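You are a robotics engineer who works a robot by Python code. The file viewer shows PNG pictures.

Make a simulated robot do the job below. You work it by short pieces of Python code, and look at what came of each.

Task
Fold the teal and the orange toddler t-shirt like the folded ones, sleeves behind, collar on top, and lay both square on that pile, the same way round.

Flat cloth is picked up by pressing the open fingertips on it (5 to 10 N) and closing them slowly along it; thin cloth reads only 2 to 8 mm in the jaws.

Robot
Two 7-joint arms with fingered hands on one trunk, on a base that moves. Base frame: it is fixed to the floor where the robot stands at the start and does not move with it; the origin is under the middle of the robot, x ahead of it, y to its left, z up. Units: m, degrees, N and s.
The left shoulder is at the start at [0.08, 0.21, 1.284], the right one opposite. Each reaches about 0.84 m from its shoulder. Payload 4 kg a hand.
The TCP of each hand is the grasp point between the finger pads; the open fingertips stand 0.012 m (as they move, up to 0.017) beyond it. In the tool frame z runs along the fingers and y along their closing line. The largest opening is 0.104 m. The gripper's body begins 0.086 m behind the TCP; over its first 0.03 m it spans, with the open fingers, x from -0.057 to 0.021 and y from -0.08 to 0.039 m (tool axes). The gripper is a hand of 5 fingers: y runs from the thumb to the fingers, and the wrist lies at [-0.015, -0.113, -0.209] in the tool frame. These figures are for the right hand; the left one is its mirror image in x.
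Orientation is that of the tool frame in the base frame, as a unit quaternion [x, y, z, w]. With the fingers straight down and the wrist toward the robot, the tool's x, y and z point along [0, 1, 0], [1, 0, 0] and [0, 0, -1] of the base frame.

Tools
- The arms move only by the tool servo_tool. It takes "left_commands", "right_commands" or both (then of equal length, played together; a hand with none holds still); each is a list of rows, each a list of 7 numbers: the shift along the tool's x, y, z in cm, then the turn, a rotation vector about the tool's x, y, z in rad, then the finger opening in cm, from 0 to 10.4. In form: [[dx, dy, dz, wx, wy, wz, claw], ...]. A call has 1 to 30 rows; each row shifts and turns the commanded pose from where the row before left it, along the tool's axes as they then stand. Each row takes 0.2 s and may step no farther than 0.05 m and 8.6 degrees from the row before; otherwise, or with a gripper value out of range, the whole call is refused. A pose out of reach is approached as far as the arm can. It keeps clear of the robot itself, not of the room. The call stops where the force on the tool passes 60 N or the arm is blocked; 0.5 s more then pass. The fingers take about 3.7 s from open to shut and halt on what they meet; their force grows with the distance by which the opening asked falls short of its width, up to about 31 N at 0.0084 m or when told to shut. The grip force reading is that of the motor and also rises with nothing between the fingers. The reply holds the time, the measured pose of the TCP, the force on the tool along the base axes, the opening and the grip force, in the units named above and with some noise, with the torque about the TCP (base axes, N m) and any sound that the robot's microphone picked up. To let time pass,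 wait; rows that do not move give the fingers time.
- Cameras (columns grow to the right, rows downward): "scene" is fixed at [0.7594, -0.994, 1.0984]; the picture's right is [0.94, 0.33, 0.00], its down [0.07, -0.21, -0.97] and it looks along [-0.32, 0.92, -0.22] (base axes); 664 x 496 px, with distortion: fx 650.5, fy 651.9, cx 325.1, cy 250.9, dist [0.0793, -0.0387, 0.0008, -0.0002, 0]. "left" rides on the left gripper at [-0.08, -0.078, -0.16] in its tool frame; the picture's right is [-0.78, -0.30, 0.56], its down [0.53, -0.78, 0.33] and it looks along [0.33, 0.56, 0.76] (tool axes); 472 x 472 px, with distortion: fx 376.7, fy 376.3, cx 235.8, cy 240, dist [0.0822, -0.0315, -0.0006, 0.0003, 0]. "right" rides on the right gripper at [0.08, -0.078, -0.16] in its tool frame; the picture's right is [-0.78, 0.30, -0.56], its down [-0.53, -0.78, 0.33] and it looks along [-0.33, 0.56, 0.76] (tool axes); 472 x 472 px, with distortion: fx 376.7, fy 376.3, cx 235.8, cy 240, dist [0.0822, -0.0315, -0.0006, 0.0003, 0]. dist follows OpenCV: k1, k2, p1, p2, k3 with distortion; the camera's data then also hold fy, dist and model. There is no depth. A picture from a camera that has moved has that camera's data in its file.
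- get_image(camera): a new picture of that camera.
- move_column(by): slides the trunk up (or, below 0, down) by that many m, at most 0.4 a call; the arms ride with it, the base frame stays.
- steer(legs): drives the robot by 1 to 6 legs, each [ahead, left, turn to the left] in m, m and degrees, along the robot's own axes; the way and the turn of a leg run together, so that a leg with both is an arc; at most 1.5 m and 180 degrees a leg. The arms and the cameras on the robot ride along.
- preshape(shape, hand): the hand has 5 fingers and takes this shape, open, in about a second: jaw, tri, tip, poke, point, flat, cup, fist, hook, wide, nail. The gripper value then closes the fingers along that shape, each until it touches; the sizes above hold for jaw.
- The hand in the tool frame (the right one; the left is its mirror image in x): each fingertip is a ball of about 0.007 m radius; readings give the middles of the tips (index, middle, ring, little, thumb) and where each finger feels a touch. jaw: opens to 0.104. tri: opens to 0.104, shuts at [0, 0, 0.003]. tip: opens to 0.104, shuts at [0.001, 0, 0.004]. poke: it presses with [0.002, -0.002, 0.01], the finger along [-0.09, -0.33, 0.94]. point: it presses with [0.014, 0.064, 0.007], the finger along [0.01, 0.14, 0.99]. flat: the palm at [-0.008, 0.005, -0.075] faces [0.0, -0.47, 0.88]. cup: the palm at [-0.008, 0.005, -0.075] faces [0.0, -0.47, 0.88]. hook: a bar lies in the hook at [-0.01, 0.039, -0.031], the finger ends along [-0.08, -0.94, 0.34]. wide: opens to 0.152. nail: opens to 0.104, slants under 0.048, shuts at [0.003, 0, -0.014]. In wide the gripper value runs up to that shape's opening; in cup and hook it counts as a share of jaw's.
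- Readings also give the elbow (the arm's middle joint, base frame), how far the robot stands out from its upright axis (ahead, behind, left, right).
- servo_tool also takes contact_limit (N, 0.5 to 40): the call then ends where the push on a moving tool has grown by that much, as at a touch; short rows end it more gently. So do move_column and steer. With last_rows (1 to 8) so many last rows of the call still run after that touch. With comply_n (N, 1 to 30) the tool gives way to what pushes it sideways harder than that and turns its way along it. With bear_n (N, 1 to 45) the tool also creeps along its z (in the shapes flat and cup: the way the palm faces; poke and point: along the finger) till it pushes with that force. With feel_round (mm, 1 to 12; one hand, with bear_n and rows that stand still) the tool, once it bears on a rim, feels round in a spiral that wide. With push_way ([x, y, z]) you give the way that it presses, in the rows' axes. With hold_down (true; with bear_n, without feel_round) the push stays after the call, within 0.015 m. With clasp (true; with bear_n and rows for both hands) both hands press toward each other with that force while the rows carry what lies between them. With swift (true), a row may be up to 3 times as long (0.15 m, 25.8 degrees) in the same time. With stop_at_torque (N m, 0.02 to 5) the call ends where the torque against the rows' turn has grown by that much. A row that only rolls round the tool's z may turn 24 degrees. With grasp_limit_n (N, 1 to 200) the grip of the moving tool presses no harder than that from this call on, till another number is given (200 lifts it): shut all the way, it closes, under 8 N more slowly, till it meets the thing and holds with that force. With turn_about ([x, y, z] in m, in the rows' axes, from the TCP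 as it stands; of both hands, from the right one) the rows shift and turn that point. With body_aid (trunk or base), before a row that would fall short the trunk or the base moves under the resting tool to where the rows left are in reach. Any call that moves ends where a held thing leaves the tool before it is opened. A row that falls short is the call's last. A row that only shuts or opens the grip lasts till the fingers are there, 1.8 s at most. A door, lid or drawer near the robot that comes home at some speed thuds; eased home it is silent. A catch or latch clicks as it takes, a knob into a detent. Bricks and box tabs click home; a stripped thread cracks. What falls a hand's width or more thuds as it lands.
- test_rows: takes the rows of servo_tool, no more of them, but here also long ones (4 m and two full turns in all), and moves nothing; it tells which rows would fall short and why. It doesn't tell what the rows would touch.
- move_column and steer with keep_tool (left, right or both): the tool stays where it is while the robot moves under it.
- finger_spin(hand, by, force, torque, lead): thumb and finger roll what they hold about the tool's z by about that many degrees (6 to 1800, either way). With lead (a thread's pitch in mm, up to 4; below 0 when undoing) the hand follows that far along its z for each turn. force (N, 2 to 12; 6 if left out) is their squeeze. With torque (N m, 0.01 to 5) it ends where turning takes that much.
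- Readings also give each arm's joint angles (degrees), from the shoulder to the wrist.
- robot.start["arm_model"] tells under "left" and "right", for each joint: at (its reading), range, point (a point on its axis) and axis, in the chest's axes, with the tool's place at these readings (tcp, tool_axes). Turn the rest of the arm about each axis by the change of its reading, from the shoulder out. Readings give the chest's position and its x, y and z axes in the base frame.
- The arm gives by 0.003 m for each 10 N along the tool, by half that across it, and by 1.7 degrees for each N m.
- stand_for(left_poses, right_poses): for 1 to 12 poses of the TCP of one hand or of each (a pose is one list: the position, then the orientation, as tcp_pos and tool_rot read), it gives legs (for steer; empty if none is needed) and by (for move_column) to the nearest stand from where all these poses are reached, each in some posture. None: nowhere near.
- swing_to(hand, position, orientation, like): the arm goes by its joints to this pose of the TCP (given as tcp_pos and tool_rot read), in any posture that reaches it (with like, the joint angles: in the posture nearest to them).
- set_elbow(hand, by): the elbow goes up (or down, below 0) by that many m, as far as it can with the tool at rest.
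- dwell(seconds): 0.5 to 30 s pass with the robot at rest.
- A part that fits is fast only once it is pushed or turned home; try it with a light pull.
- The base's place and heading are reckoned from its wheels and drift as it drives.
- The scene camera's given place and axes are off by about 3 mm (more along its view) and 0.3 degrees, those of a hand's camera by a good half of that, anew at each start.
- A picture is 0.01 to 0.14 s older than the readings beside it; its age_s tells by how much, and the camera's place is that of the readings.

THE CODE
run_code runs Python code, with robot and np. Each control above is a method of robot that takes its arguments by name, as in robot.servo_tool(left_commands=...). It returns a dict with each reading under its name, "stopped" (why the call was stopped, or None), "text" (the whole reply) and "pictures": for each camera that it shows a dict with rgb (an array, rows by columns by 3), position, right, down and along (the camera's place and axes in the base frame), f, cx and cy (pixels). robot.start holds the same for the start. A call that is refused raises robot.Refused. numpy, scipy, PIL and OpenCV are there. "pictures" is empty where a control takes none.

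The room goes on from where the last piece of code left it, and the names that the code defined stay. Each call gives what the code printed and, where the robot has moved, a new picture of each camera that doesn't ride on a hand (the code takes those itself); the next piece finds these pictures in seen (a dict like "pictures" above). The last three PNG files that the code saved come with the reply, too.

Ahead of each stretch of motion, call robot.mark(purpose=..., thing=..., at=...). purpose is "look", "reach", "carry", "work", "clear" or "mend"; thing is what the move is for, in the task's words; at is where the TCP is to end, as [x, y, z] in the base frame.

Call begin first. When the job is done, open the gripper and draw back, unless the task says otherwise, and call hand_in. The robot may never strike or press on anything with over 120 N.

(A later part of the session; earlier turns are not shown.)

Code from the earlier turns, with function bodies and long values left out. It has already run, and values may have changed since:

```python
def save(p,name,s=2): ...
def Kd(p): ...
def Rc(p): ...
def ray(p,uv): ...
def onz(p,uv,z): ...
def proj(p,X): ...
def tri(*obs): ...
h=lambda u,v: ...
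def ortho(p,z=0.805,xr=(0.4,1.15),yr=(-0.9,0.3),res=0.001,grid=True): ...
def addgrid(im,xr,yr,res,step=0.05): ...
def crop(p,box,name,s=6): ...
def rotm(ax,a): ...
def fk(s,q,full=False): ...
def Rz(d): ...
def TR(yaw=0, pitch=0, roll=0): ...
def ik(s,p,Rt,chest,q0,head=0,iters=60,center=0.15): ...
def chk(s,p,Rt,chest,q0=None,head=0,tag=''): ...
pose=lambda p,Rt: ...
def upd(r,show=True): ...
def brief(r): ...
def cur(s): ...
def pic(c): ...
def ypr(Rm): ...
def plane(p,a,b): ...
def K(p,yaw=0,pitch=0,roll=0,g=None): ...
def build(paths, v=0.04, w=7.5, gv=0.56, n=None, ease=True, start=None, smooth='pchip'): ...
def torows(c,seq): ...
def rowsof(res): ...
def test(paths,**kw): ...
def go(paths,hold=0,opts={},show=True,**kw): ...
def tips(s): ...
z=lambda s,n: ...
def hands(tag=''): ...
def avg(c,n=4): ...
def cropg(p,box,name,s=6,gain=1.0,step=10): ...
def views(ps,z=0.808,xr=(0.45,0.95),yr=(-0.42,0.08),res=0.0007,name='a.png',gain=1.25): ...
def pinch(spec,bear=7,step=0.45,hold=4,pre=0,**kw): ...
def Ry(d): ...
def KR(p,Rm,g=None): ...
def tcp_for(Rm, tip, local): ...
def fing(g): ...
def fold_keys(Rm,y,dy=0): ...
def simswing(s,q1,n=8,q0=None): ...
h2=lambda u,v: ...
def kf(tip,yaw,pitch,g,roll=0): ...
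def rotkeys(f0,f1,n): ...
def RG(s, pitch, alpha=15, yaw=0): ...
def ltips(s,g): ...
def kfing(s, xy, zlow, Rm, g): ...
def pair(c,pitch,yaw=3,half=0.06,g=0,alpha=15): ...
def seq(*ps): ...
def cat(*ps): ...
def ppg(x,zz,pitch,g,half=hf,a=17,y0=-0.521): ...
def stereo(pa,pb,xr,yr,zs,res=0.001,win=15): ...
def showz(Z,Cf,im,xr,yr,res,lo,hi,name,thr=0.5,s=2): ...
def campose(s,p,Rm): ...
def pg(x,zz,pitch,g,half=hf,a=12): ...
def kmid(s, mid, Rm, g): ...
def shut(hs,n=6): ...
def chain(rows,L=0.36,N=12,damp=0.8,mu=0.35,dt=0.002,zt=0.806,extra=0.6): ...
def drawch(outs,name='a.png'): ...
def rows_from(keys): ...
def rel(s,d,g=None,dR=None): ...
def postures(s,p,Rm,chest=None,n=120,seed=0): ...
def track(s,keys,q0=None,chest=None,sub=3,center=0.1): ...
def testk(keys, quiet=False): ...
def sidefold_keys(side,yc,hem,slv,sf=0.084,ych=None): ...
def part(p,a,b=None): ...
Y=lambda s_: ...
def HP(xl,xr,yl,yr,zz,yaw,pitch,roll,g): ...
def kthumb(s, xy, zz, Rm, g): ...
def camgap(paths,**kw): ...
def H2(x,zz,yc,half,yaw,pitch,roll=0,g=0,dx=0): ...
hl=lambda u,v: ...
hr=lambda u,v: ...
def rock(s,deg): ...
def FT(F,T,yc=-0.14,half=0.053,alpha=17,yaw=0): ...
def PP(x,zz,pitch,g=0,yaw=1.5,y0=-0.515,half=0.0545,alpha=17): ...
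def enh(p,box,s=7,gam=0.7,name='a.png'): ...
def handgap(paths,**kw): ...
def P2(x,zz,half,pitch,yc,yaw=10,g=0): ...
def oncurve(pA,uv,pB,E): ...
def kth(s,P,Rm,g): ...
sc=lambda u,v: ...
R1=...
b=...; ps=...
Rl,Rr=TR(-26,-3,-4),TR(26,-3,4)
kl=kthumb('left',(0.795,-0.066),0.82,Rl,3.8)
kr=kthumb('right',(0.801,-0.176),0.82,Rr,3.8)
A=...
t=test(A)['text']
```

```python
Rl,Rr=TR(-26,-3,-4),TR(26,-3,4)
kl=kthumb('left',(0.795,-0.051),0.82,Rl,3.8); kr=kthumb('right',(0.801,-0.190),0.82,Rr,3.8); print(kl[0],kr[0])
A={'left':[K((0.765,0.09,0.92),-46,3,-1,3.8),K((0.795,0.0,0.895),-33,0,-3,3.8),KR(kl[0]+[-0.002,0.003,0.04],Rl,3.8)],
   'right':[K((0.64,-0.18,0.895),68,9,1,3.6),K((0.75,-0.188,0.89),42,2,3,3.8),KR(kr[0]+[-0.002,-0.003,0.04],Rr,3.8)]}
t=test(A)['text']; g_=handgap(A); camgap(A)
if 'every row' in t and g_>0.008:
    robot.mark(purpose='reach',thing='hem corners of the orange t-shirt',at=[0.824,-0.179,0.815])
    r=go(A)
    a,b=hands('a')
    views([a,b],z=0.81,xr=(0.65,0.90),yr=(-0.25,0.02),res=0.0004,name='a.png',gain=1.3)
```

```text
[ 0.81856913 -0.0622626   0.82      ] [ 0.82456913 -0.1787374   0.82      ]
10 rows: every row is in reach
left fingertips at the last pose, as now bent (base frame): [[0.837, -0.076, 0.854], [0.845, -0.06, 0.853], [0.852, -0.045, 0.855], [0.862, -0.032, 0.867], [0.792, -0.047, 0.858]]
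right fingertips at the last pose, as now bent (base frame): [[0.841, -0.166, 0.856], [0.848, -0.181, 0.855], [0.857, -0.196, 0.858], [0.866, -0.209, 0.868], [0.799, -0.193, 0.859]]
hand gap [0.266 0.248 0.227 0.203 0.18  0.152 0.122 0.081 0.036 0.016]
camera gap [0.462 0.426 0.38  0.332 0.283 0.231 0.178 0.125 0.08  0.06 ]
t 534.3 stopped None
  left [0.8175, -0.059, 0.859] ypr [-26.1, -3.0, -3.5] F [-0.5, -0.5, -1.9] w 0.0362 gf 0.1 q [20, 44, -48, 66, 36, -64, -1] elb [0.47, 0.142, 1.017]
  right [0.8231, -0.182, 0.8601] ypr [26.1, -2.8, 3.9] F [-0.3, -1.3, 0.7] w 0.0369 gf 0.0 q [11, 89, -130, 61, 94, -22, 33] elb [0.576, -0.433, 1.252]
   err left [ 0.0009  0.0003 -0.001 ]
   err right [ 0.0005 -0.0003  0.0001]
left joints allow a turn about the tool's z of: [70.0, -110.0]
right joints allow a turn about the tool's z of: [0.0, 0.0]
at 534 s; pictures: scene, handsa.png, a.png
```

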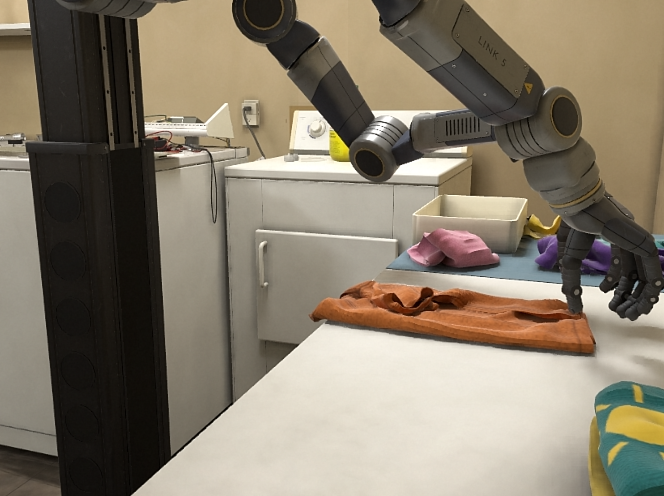

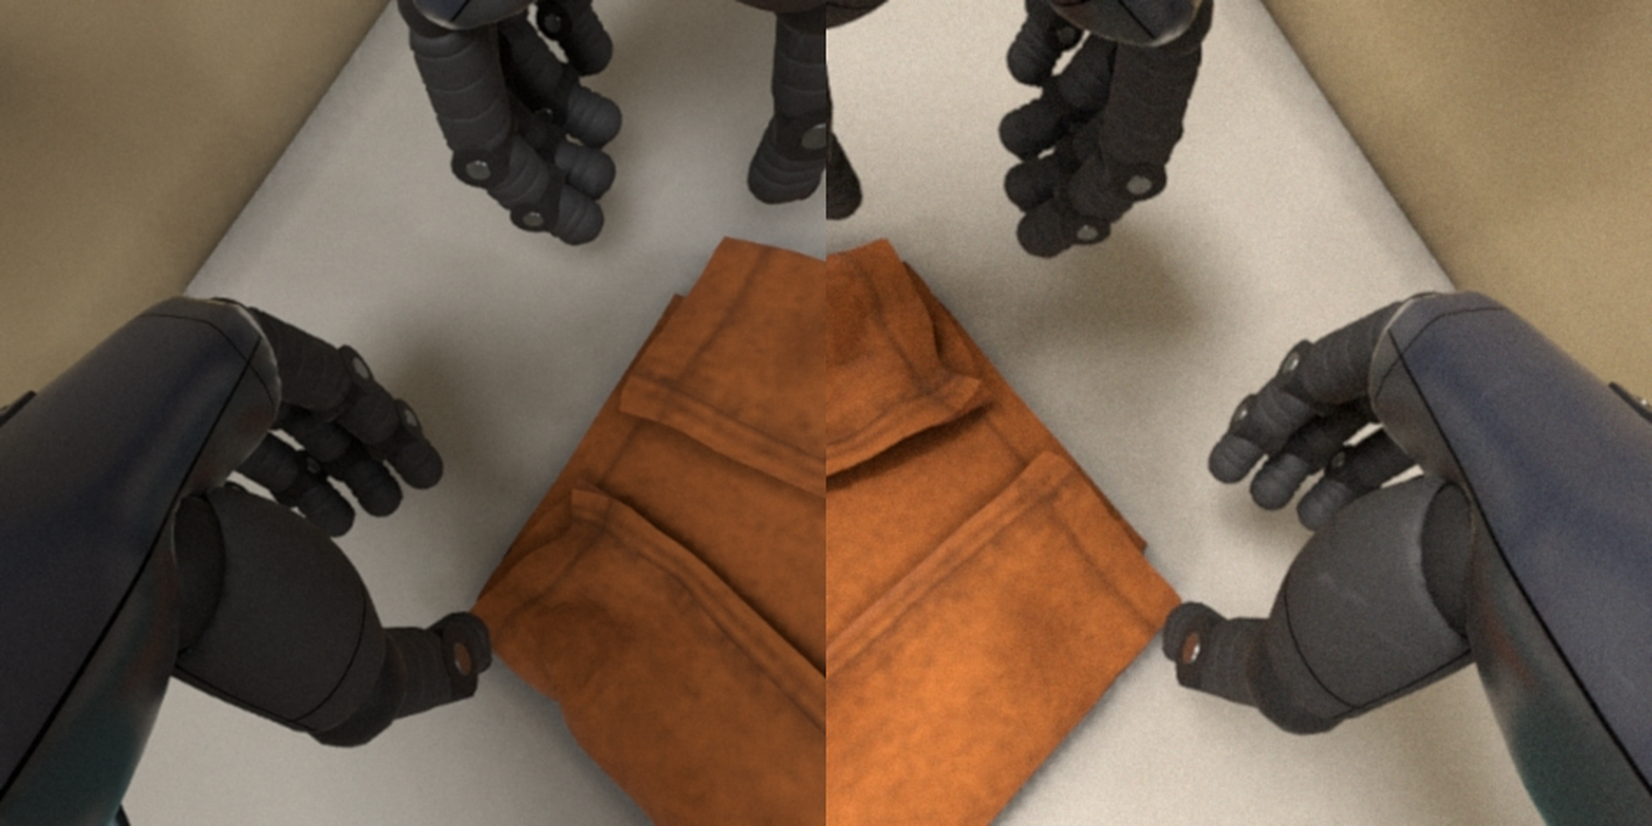

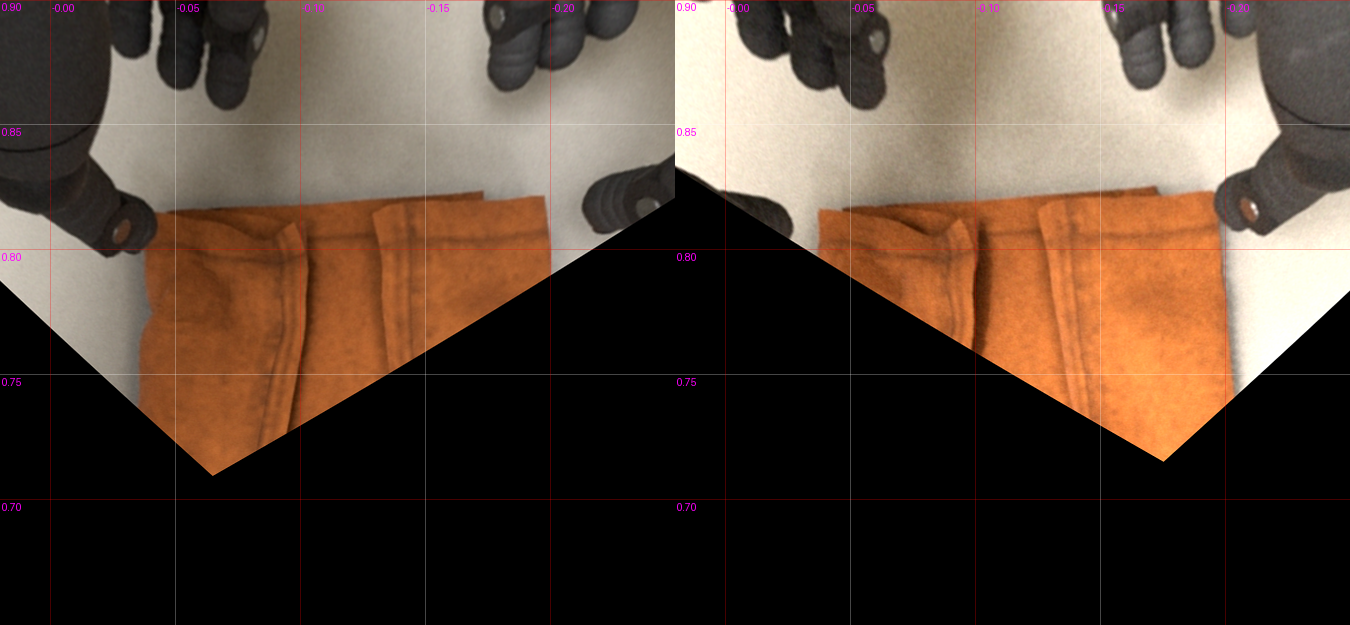

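```python
r=upd(robot.set_elbow(hand='right',by=-0.25))
kl=kthumb('left',(0.794,-0.050),0.820,Rl,3.8); kr=kthumb('right',(0.799,-0.186),0.820,Rr,3.8)
D={'left':[kl],'right':[kr]}
t=test(D)['text']; g_=handgap(D)
if 'every row' in t:
    r=go(D)
    a,b=hands('a')
    print(tips('left'));print(tips('right'))
```

```text
t 537.1 stopped None
  left [0.8169, -0.058, 0.8589] ypr [-26.1, -3.0, -3.5] F [-0.2, -0.3, -1.6] w 0.0362 gf 0.0 q [20, 44, -48, 67, 36, -64, -1] elb [0.47, 0.142, 1.015]
  right [0.822, -0.1814, 0.8601] ypr [26.2, -2.8, 3.9] F [0.1, -1.6, -0.6] w 0.0369 gf 0.1 q [-3, 41, -19, 62, 20, -67, -6] elb [0.467, -0.356, 1.001]
3 rows: every row is in reach
left fingertips at the last pose, as now bent (base frame): [[0.838, -0.079, 0.815], [0.845, -0.064, 0.814], [0.853, -0.048, 0.816], [0.862, -0.035, 0.828], [0.793, -0.05, 0.819]]
right fingertips at the last pose, as now bent (base frame): [[0.843, -0.159, 0.816], [0.85, -0.174, 0.814], [0.858, -0.189, 0.816], [0.867, -0.203, 0.828], [0.799, -0.187, 0.819]]
hand gap [0.013 0.01  0.007]
t 538.3 stopped None
  left [0.8179, -0.0618, 0.8201] ypr [-25.7, -2.9, -4.2] F [0.5, -0.6, -0.7] w 0.0362 gf 0.1 q [18, 42, -48, 61, 35, -58, -3] elb [0.463, 0.134, 1.007]
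  right [0.823, -0.1756, 0.8203] ypr [25.8, -3.0, 3.9] F [0.6, 0.4, -0.1] w 0.0369 gf 0.0 q [-4, 40, -20, 56, 20, -60, -6] elb [0.461, -0.352, 0.997]
   err left [ 0.0003 -0.0005  0.0001]
   err right [ 0.0004 -0.0009  0.0003]
left joints allow a turn about the tool's z of: [60.0, -100.0]
right joints allow a turn about the tool's z of: [90.0, -50.0]
[[ 0.8388 -0.0788  0.815 ]
 [ 0.8457 -0.063   0.8141]
 [ 0.8532 -0.0482  0.8154]
 [ 0.8626 -0.0342  0.8271]
 [ 0.794  -0.05    0.8182]]
[[ 0.8435 -0.1582  0.8158]
 [ 0.8507 -0.1744  0.8141]
 [ 0.8587 -0.1905  0.8166]
 [ 0.8672 -0.2026  0.8283]
 [ 0.7988 -0.1872  0.819 ]]
at 538 s; pictures: scene, handsa.png
```

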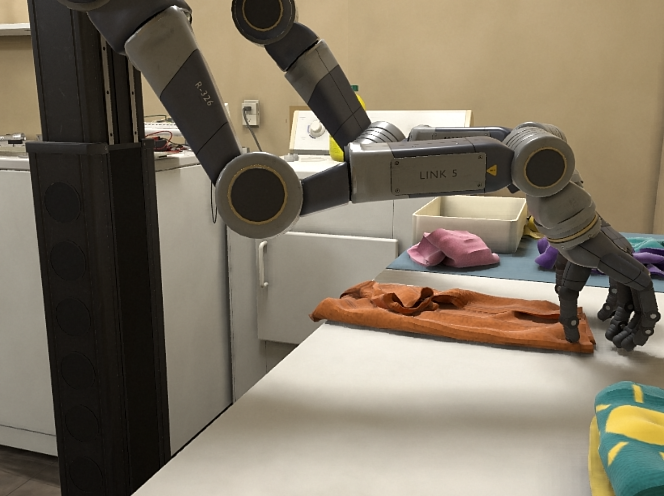

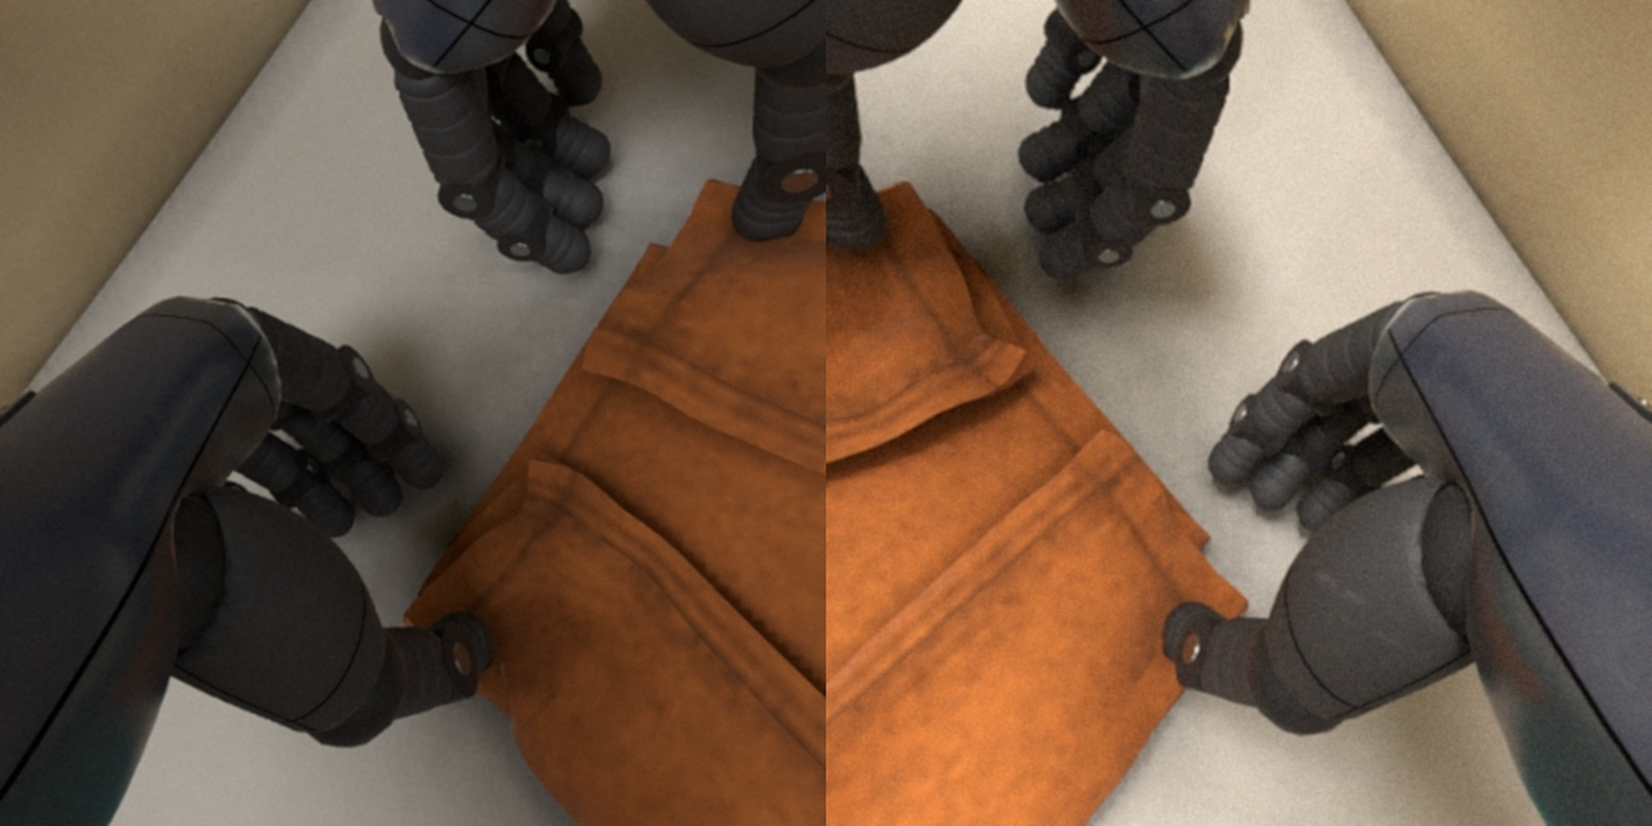

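```python
r=pinch({'left':-1,'right':-1},bear=8,pre=4)
a,b=hands('a')
```

```text
t 542.1 stopped None
  left [0.8044, -0.0552, 0.8118] ypr [-25.6, -2.1, -4.1] F [2.2, 0.3, 8.3] w 0.0054 gf 31.0 q [21, 38, -48, 64, 34, -57, -4] elb [0.446, 0.137, 0.996]
  right [0.8078, -0.1819, 0.812] ypr [25.8, -2.5, 3.8] F [-0.4, -0.5, 7.9] w 0.0034 gf 31.0 q [-3, 36, -20, 60, 19, -60, -7] elb [0.445, -0.357, 0.986]
['left_touch: [[-0.0061, 0.0132, 0.012], -, -, -, -]', 'right_touch: [-, [-0.0149, 0.0071, 0.01], -, -, -]']
at 543 s; pictures: scene, handsa.png
```

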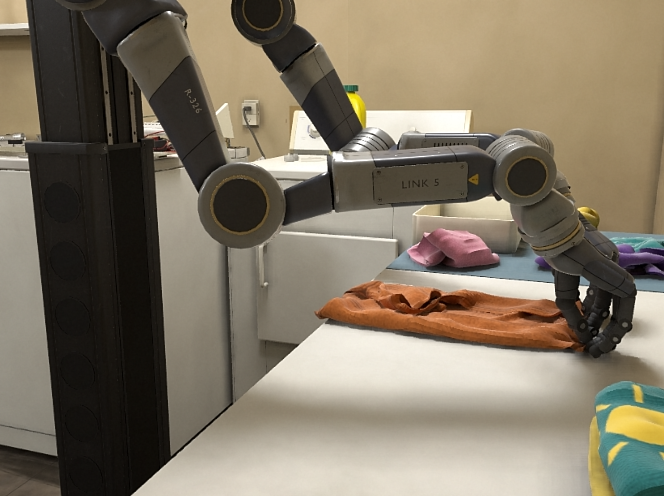

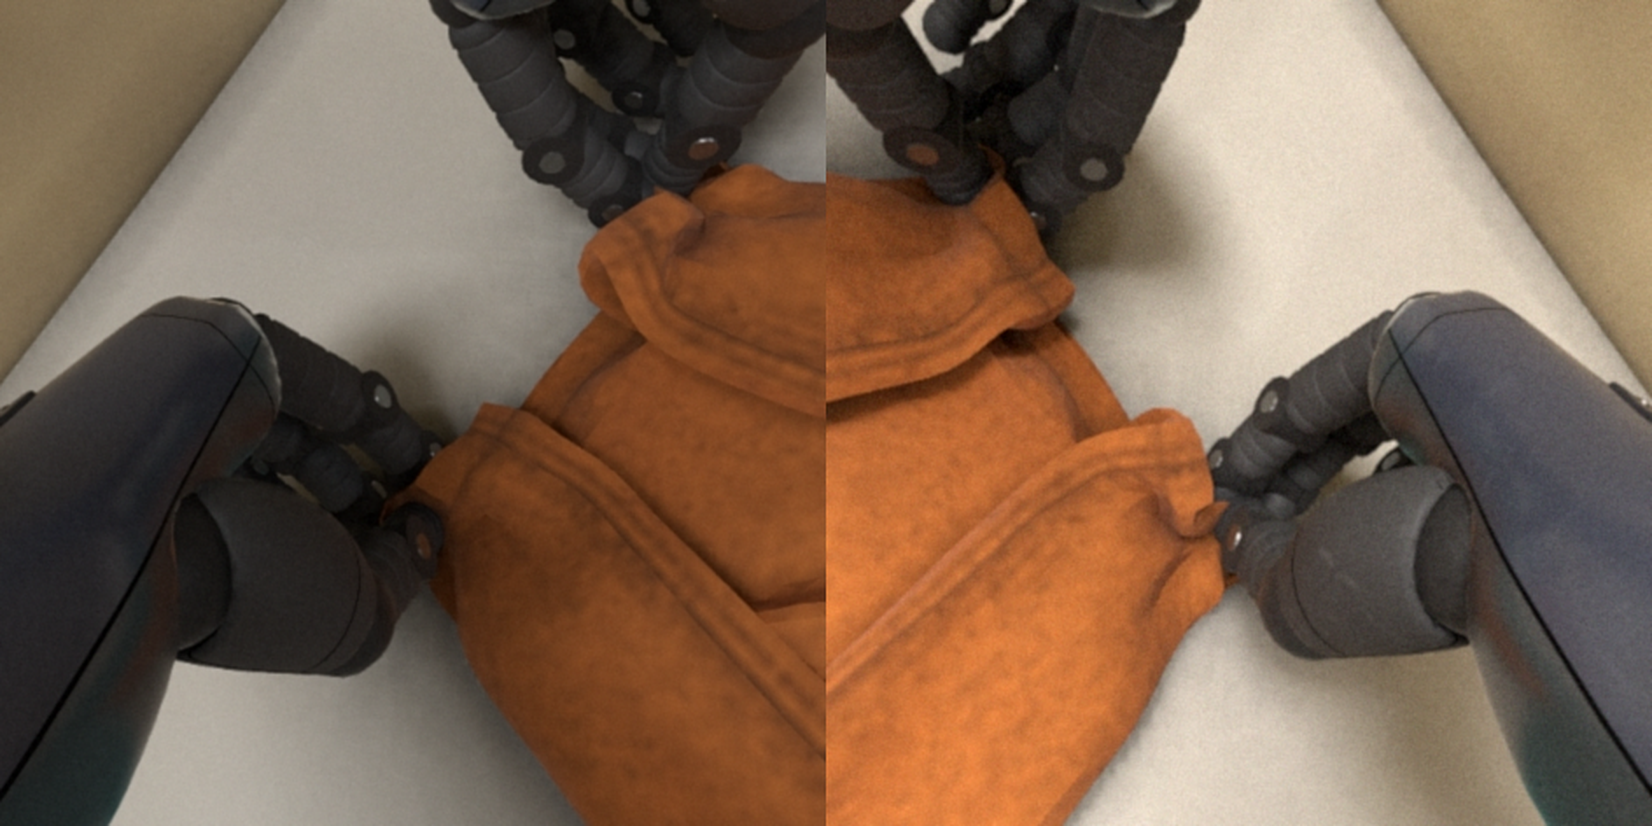

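```python
robot.mark(purpose='work',thing='fold the orange t-shirt in half, hem to shoulders',at=[0.485,-0.188,0.84])
U=seq(H2(0.803,0.838,-0.1185,0.0635,25,-1,4),H2(0.783,0.882,-0.119,0.064,24,3,4),H2(0.745,0.926,-0.120,0.064,21,9,5),H2(0.695,0.952,-0.121,0.064,19,14,6))
t=test(U)['text']; g_=handgap(U)
if 'every row' in t:
    r=go(U,v=0.035)
    a,b=hands('a')
    ps=avg('scene',3); enh(ps,(280,180,600,380),s=4,name='b.png')
```

```text
7 rows: every row is in reach
left fingertips at the last pose, as now bent (base frame): [[0.701, -0.071, 0.947], [0.704, -0.049, 0.945], [0.708, -0.033, 0.945], [0.713, -0.018, 0.956], [0.697, -0.061, 0.951]]
right fingertips at the last pose, as now bent (base frame): [[0.699, -0.175, 0.947], [0.708, -0.191, 0.947], [0.708, -0.21, 0.946], [0.713, -0.224, 0.957], [0.7, -0.184, 0.953]]
hand gap [0.021 0.024 0.029 0.033 0.037 0.04  0.041]
t 545.0 stopped None
  left [0.6933, -0.0582, 0.9467] ypr [-19.2, 13.0, -6.0] F [0.2, -1.6, -1.2] w 0.0009 gf 31.1 q [36, 14, -48, 114, 18, -72, 1] elb [0.327, 0.109, 0.946]
  right [0.6944, -0.185, 0.9481] ypr [19.2, 13.3, 5.9] F [0.0, -0.8, -0.3] w 0.0021 gf 30.4 q [-1, 13, -20, 111, 7, -72, 5] elb [0.333, -0.364, 0.944]
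   err left [-0.0017 -0.0012 -0.0053]
   err right [-0.0006  0.     -0.0039]
left joints allow a turn about the tool's z of: [210.0, -80.0]
right joints allow a turn about the tool's z of: [210.0, -210.0]
at 545 s; pictures: scene, handsa.png, b.png
```

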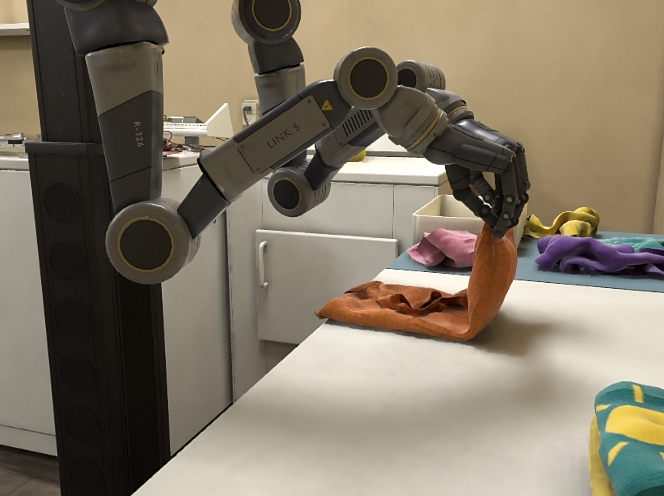

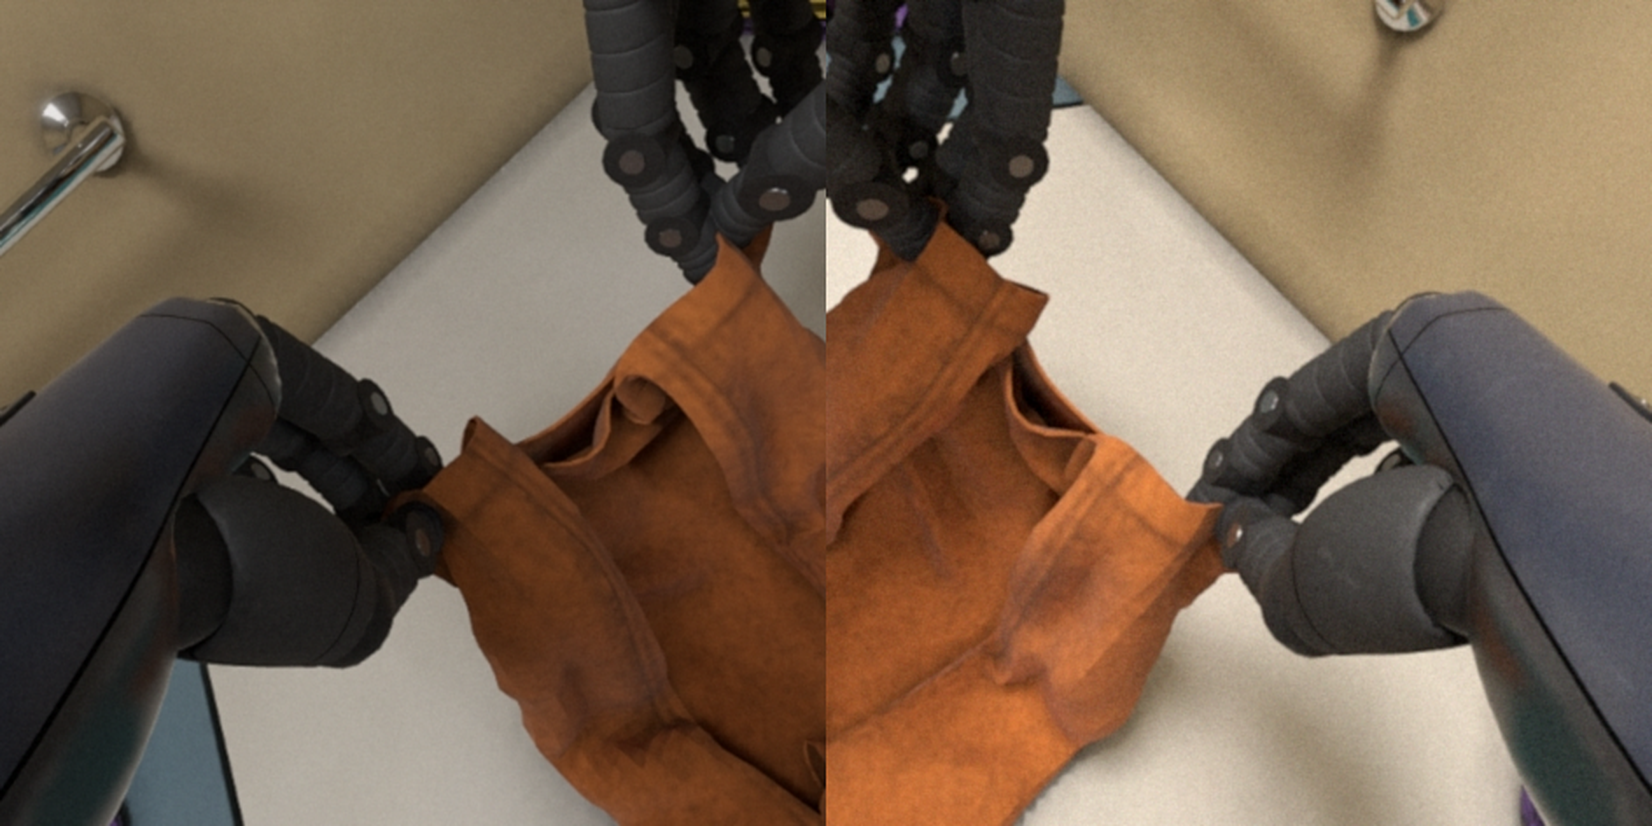

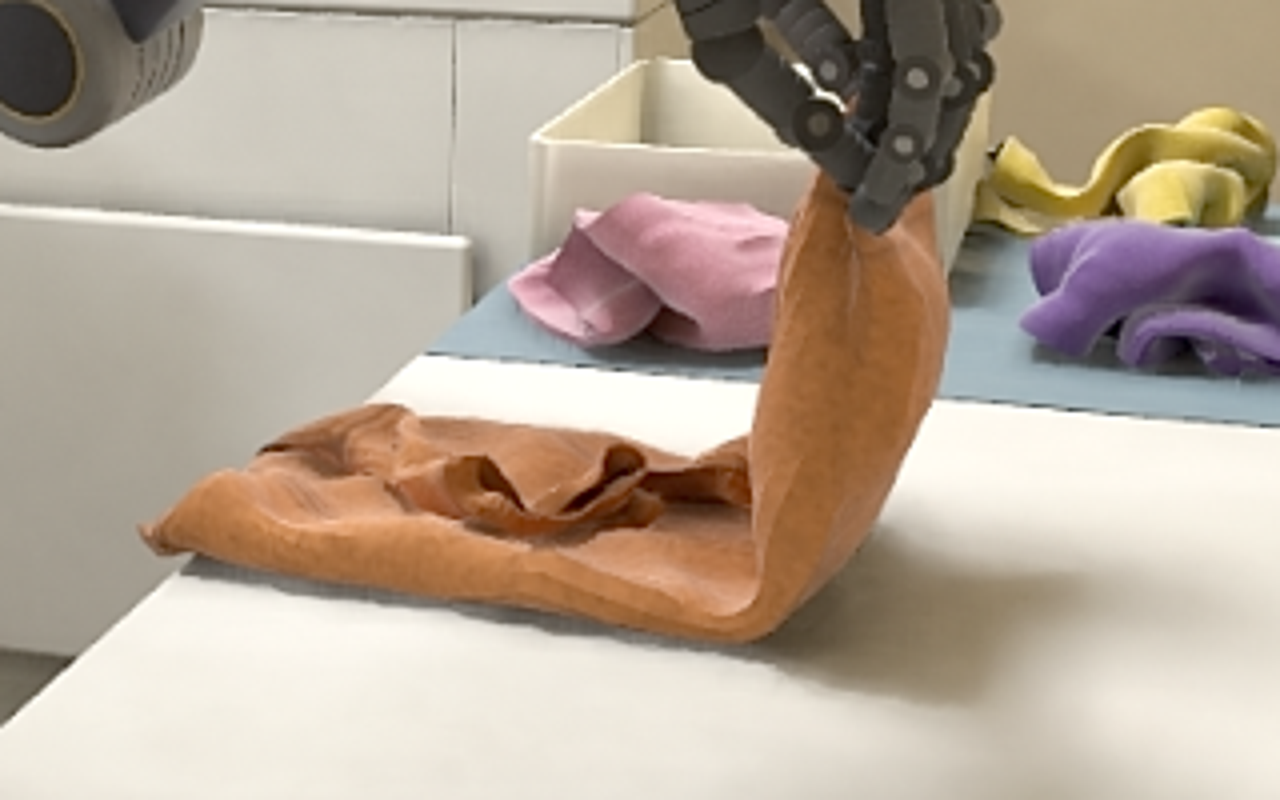

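```python
r=upd(robot.steer(legs=[[-0.10,0,0]])); print(r['robot x, y, heading'],r['chest position'])
a,b=hands('a')
ps=avg('scene',3); enh(ps,(280,180,600,380),s=4,name='b.png')
```

```text
t 546.9 stopped None
  left [0.5925, -0.058, 0.9467] ypr [-19.3, 13.0, -6.0] F [0.2, -2.4, -1.0] w 0.0009 gf 30.8 q [36, 14, -48, 114, 18, -72, 2] elb [0.226, 0.11, 0.946]
  right [0.5934, -0.1849, 0.9478] ypr [19.0, 13.3, 5.9] F [-0.2, -0.4, -0.5] w 0.0021 gf 31.0 q [-1, 13, -20, 111, 7, -72, 5] elb [0.231, -0.363, 0.944]
[0.1021, -0.1484, -0.3] [0.1073, -0.1463, 1.2403]
at 548 s; pictures: scene, handsa.png, b.png
```

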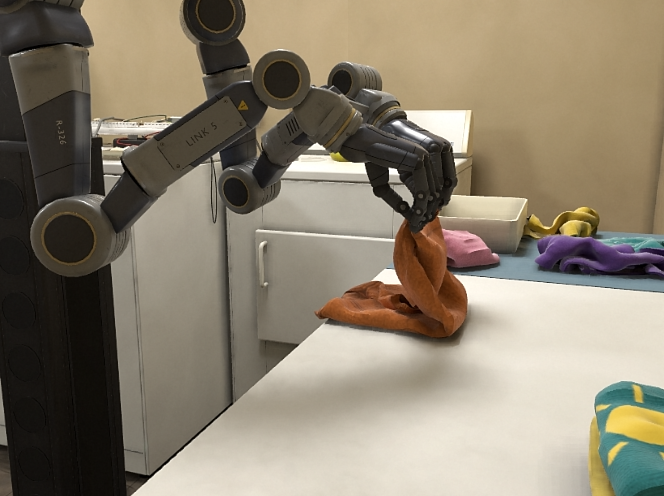

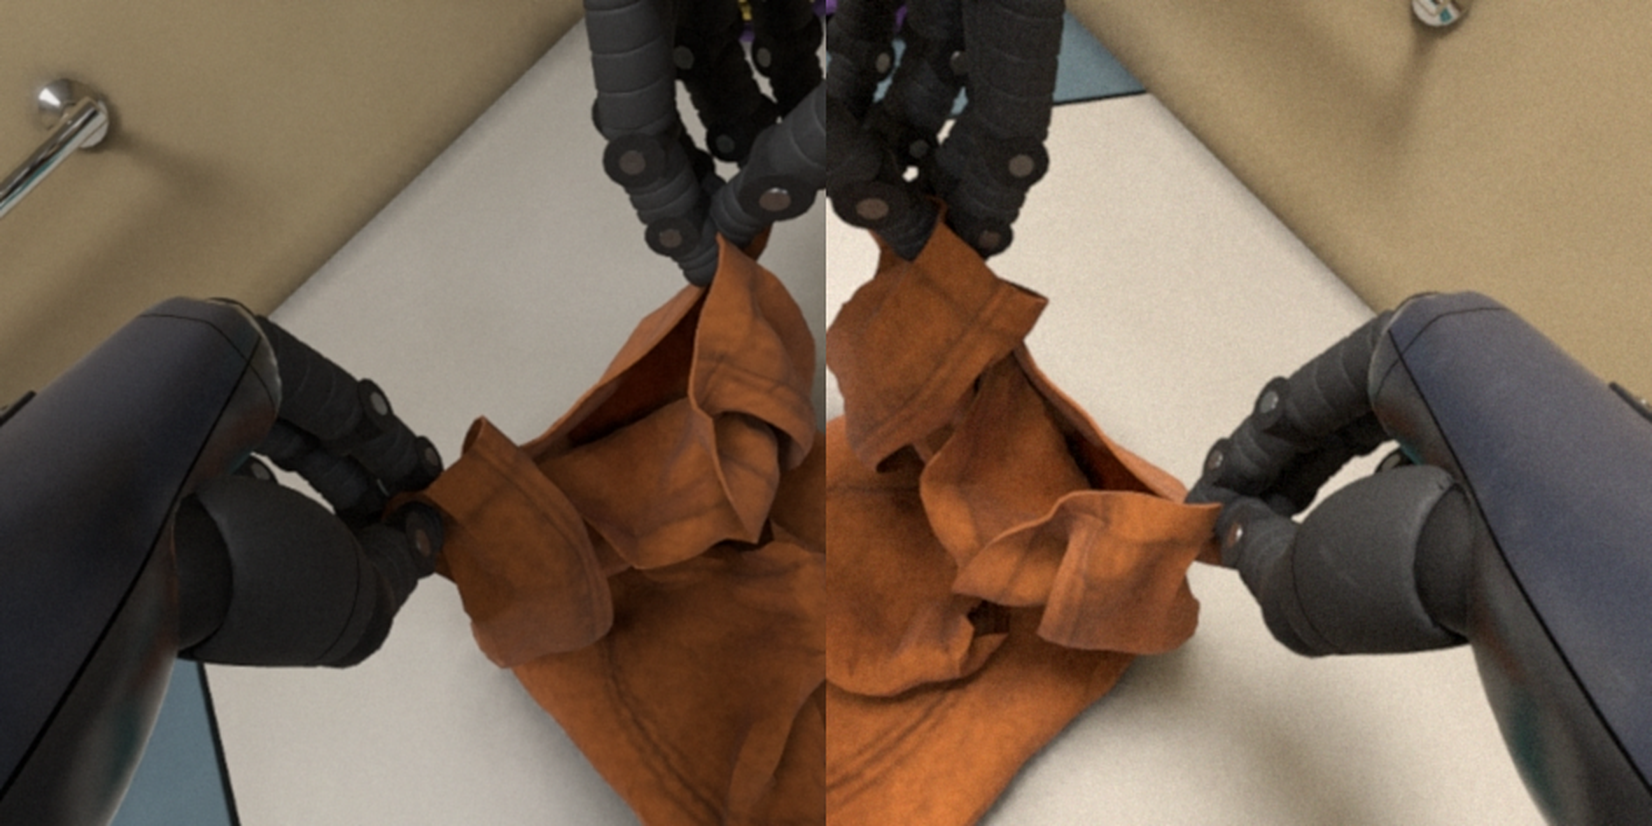

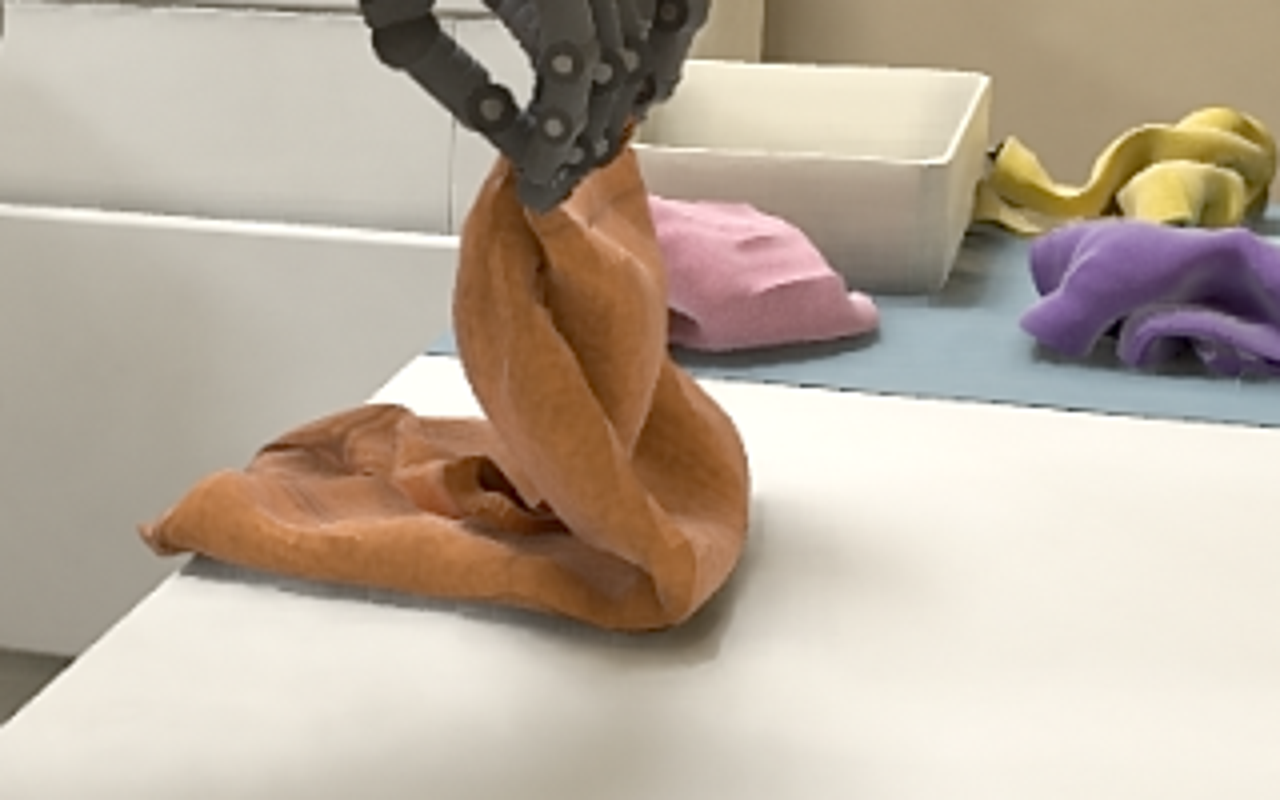

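```python
U=seq(H2(0.545,0.930,-0.1225,0.071,16,21,7),H2(0.505,0.890,-0.1235,0.074,13,29,7),H2(0.487,0.848,-0.124,0.075,11,35,7))
t=test(U)['text']; g_=handgap(U)
if 'every row' in t:
    r=go(U,v=0.04)
    a,b=hands('a')
    ps=avg('scene',3); enh(ps,(270,220,500,380),s=6,name='b.png')
```

```text
6 rows: every row is in reach
left fingertips at the last pose, as now bent (base frame): [[0.497, -0.059, 0.852], [0.496, -0.04, 0.848], [0.496, -0.022, 0.846], [0.495, -0.006, 0.856], [0.49, -0.05, 0.854]]
right fingertips at the last pose, as now bent (base frame): [[0.493, -0.19, 0.85], [0.5, -0.206, 0.85], [0.497, -0.226, 0.847], [0.496, -0.242, 0.857], [0.491, -0.199, 0.855]]
hand gap [0.045 0.054 0.057 0.055 0.052 0.05 ]
t 550.3 stopped None
  left [0.4864, -0.049, 0.8483] ypr [-11.0, 34.8, -7.0] F [-0.7, -1.4, -1.0] w 0.0008 gf 30.8 q [-3, -36, -6, 111, 60, -8, -60] elb [-0.0049, 0.077, 1.008]
  right [0.4876, -0.1984, 0.8487] ypr [11.3, 35.0, 6.8] F [0.9, 0.6, -0.5] w 0.0014 gf 30.5 q [1, -34, -18, 109, -6, -5, 1] elb [0.002, -0.36, 1.0]
   err left [-0.0006  0.      0.0003]
   err right [0.0006 0.0006 0.0007]
left joints allow a turn about the tool's z of: [120.0, -10.0]
right joints allow a turn about the tool's z of: [10.0, -60.0]
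at 550 s; pictures: scene, handsa.png, b.png
```

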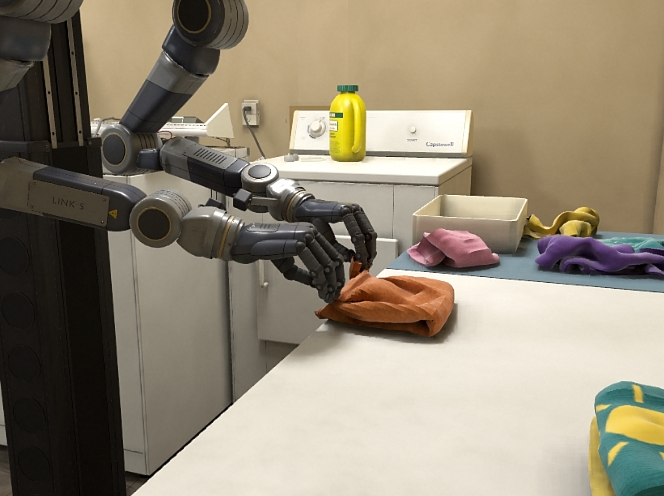

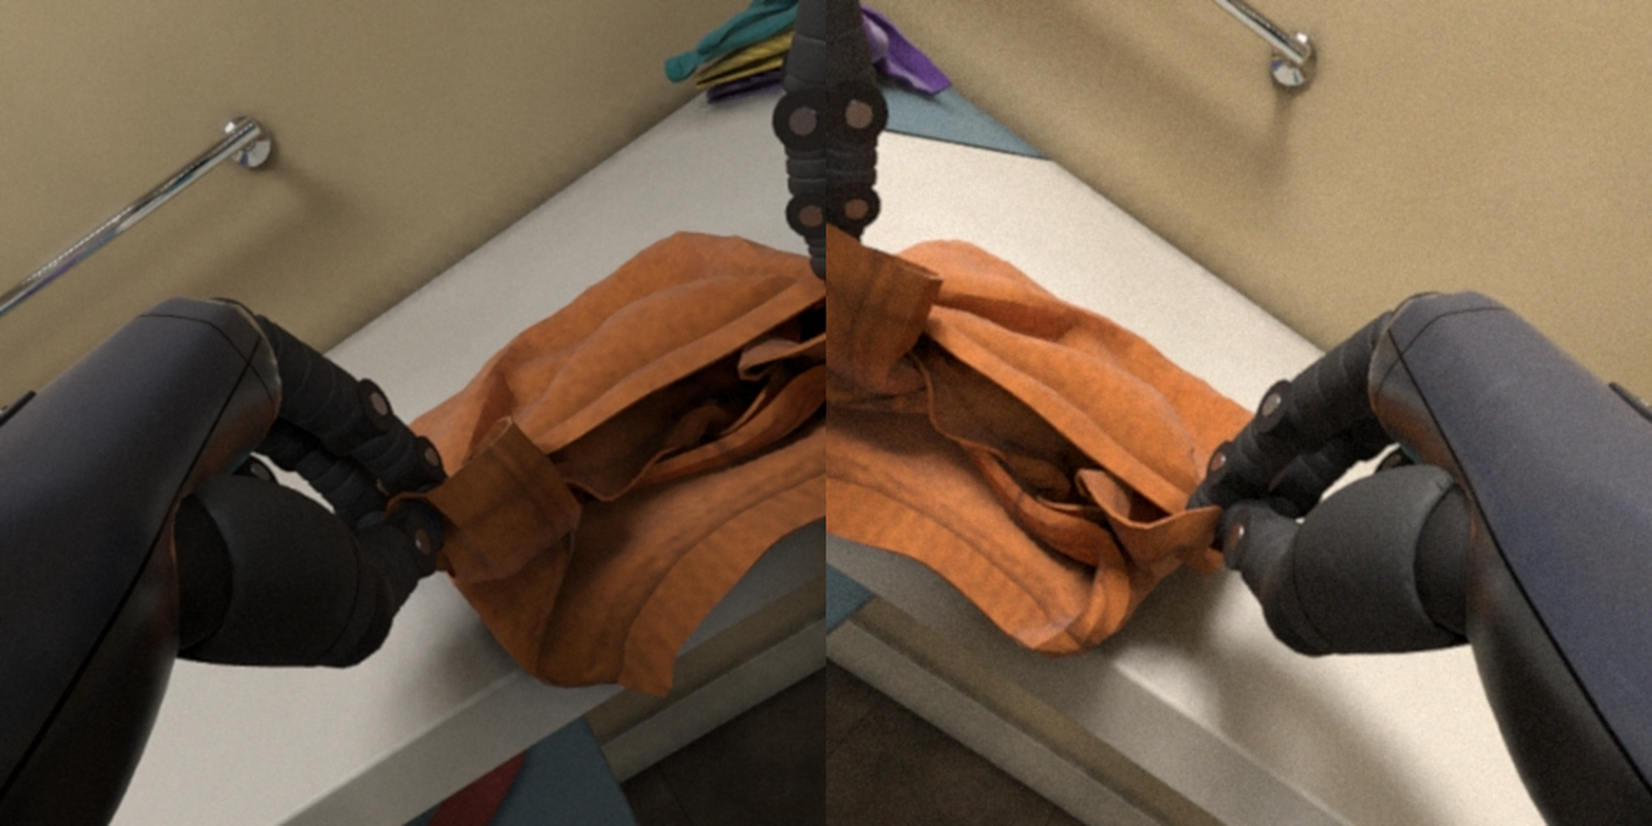

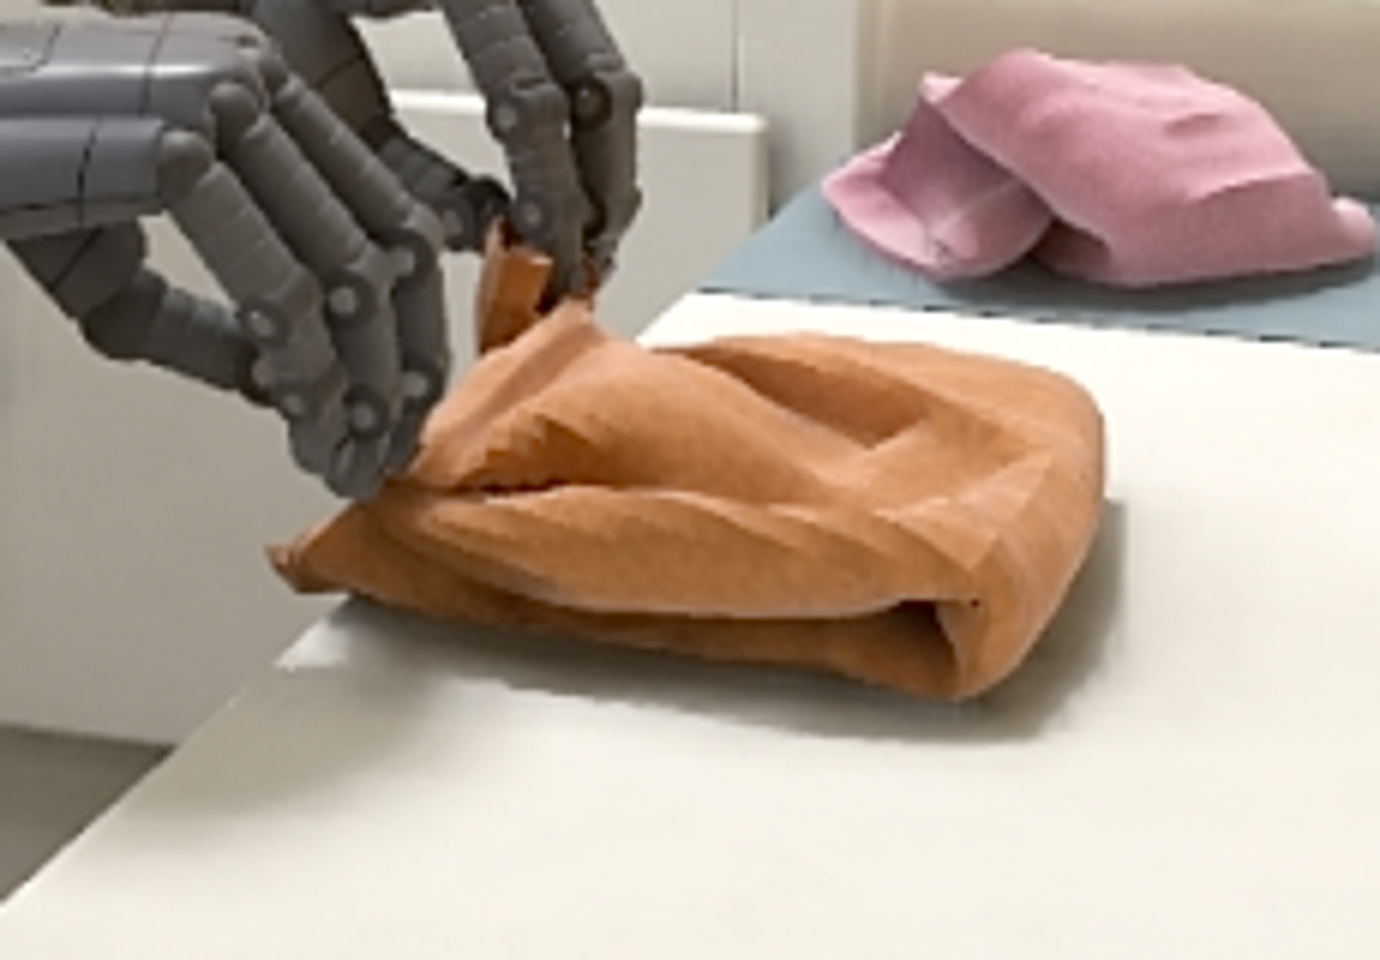

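```python
a,b=avg('left',3),avg('right',3)
sc=lambda u,v:(270+(u+0.5)/6-0.5,220+(v+0.5)/6-0.5)
print('fold near corner',onz(ps,sc(985,690),0.808).round(3),'fold far',onz(ps,sc(1104,430),0.83).round(3))
print('collar R tip',tri((ps,sc(268,552)),(b,hr(1040,650))))
print('L flap corner',tri((a,hl(508,420)),(b,hr(940,276))))
print('outer hem left end',tri((a,hl(545,452)),(b,hr(925,328))))
print('L collar tip',onz(a,hl(665,695),0.80).round(3),'L shoulder end',onz(a,hl(545,682),0.805).round(3))
print('R flap corner',tri((a,hl(745,345)),(b,hr(1082,472))))
views([a,b],z=0.83,xr=(0.42,0.70),yr=(-0.25,0.0),res=0.0004,name='a.png',gain=1.3)
```

```text
fold near corner [ 0.631 -0.201  0.808] fold far [ 0.636 -0.071  0.83 ]
collar R tip (array([ 0.45686899, -0.17088461,  0.81035089]), [0.0001, 0.0001])
L flap corner (array([ 0.49670529, -0.08849347,  0.86308896]), [0.0015, 0.0015])
outer hem left end (array([ 0.49380362, -0.09229377,  0.84873691]), [0.0012, 0.0012])
L collar tip [ 0.444 -0.08   0.8  ] L shoulder end [ 0.463 -0.056  0.805]
R flap corner (array([ 0.48324324, -0.15251751,  0.84605599]), [0.0008, 0.0008])
at 550 s; pictures: a.png
```

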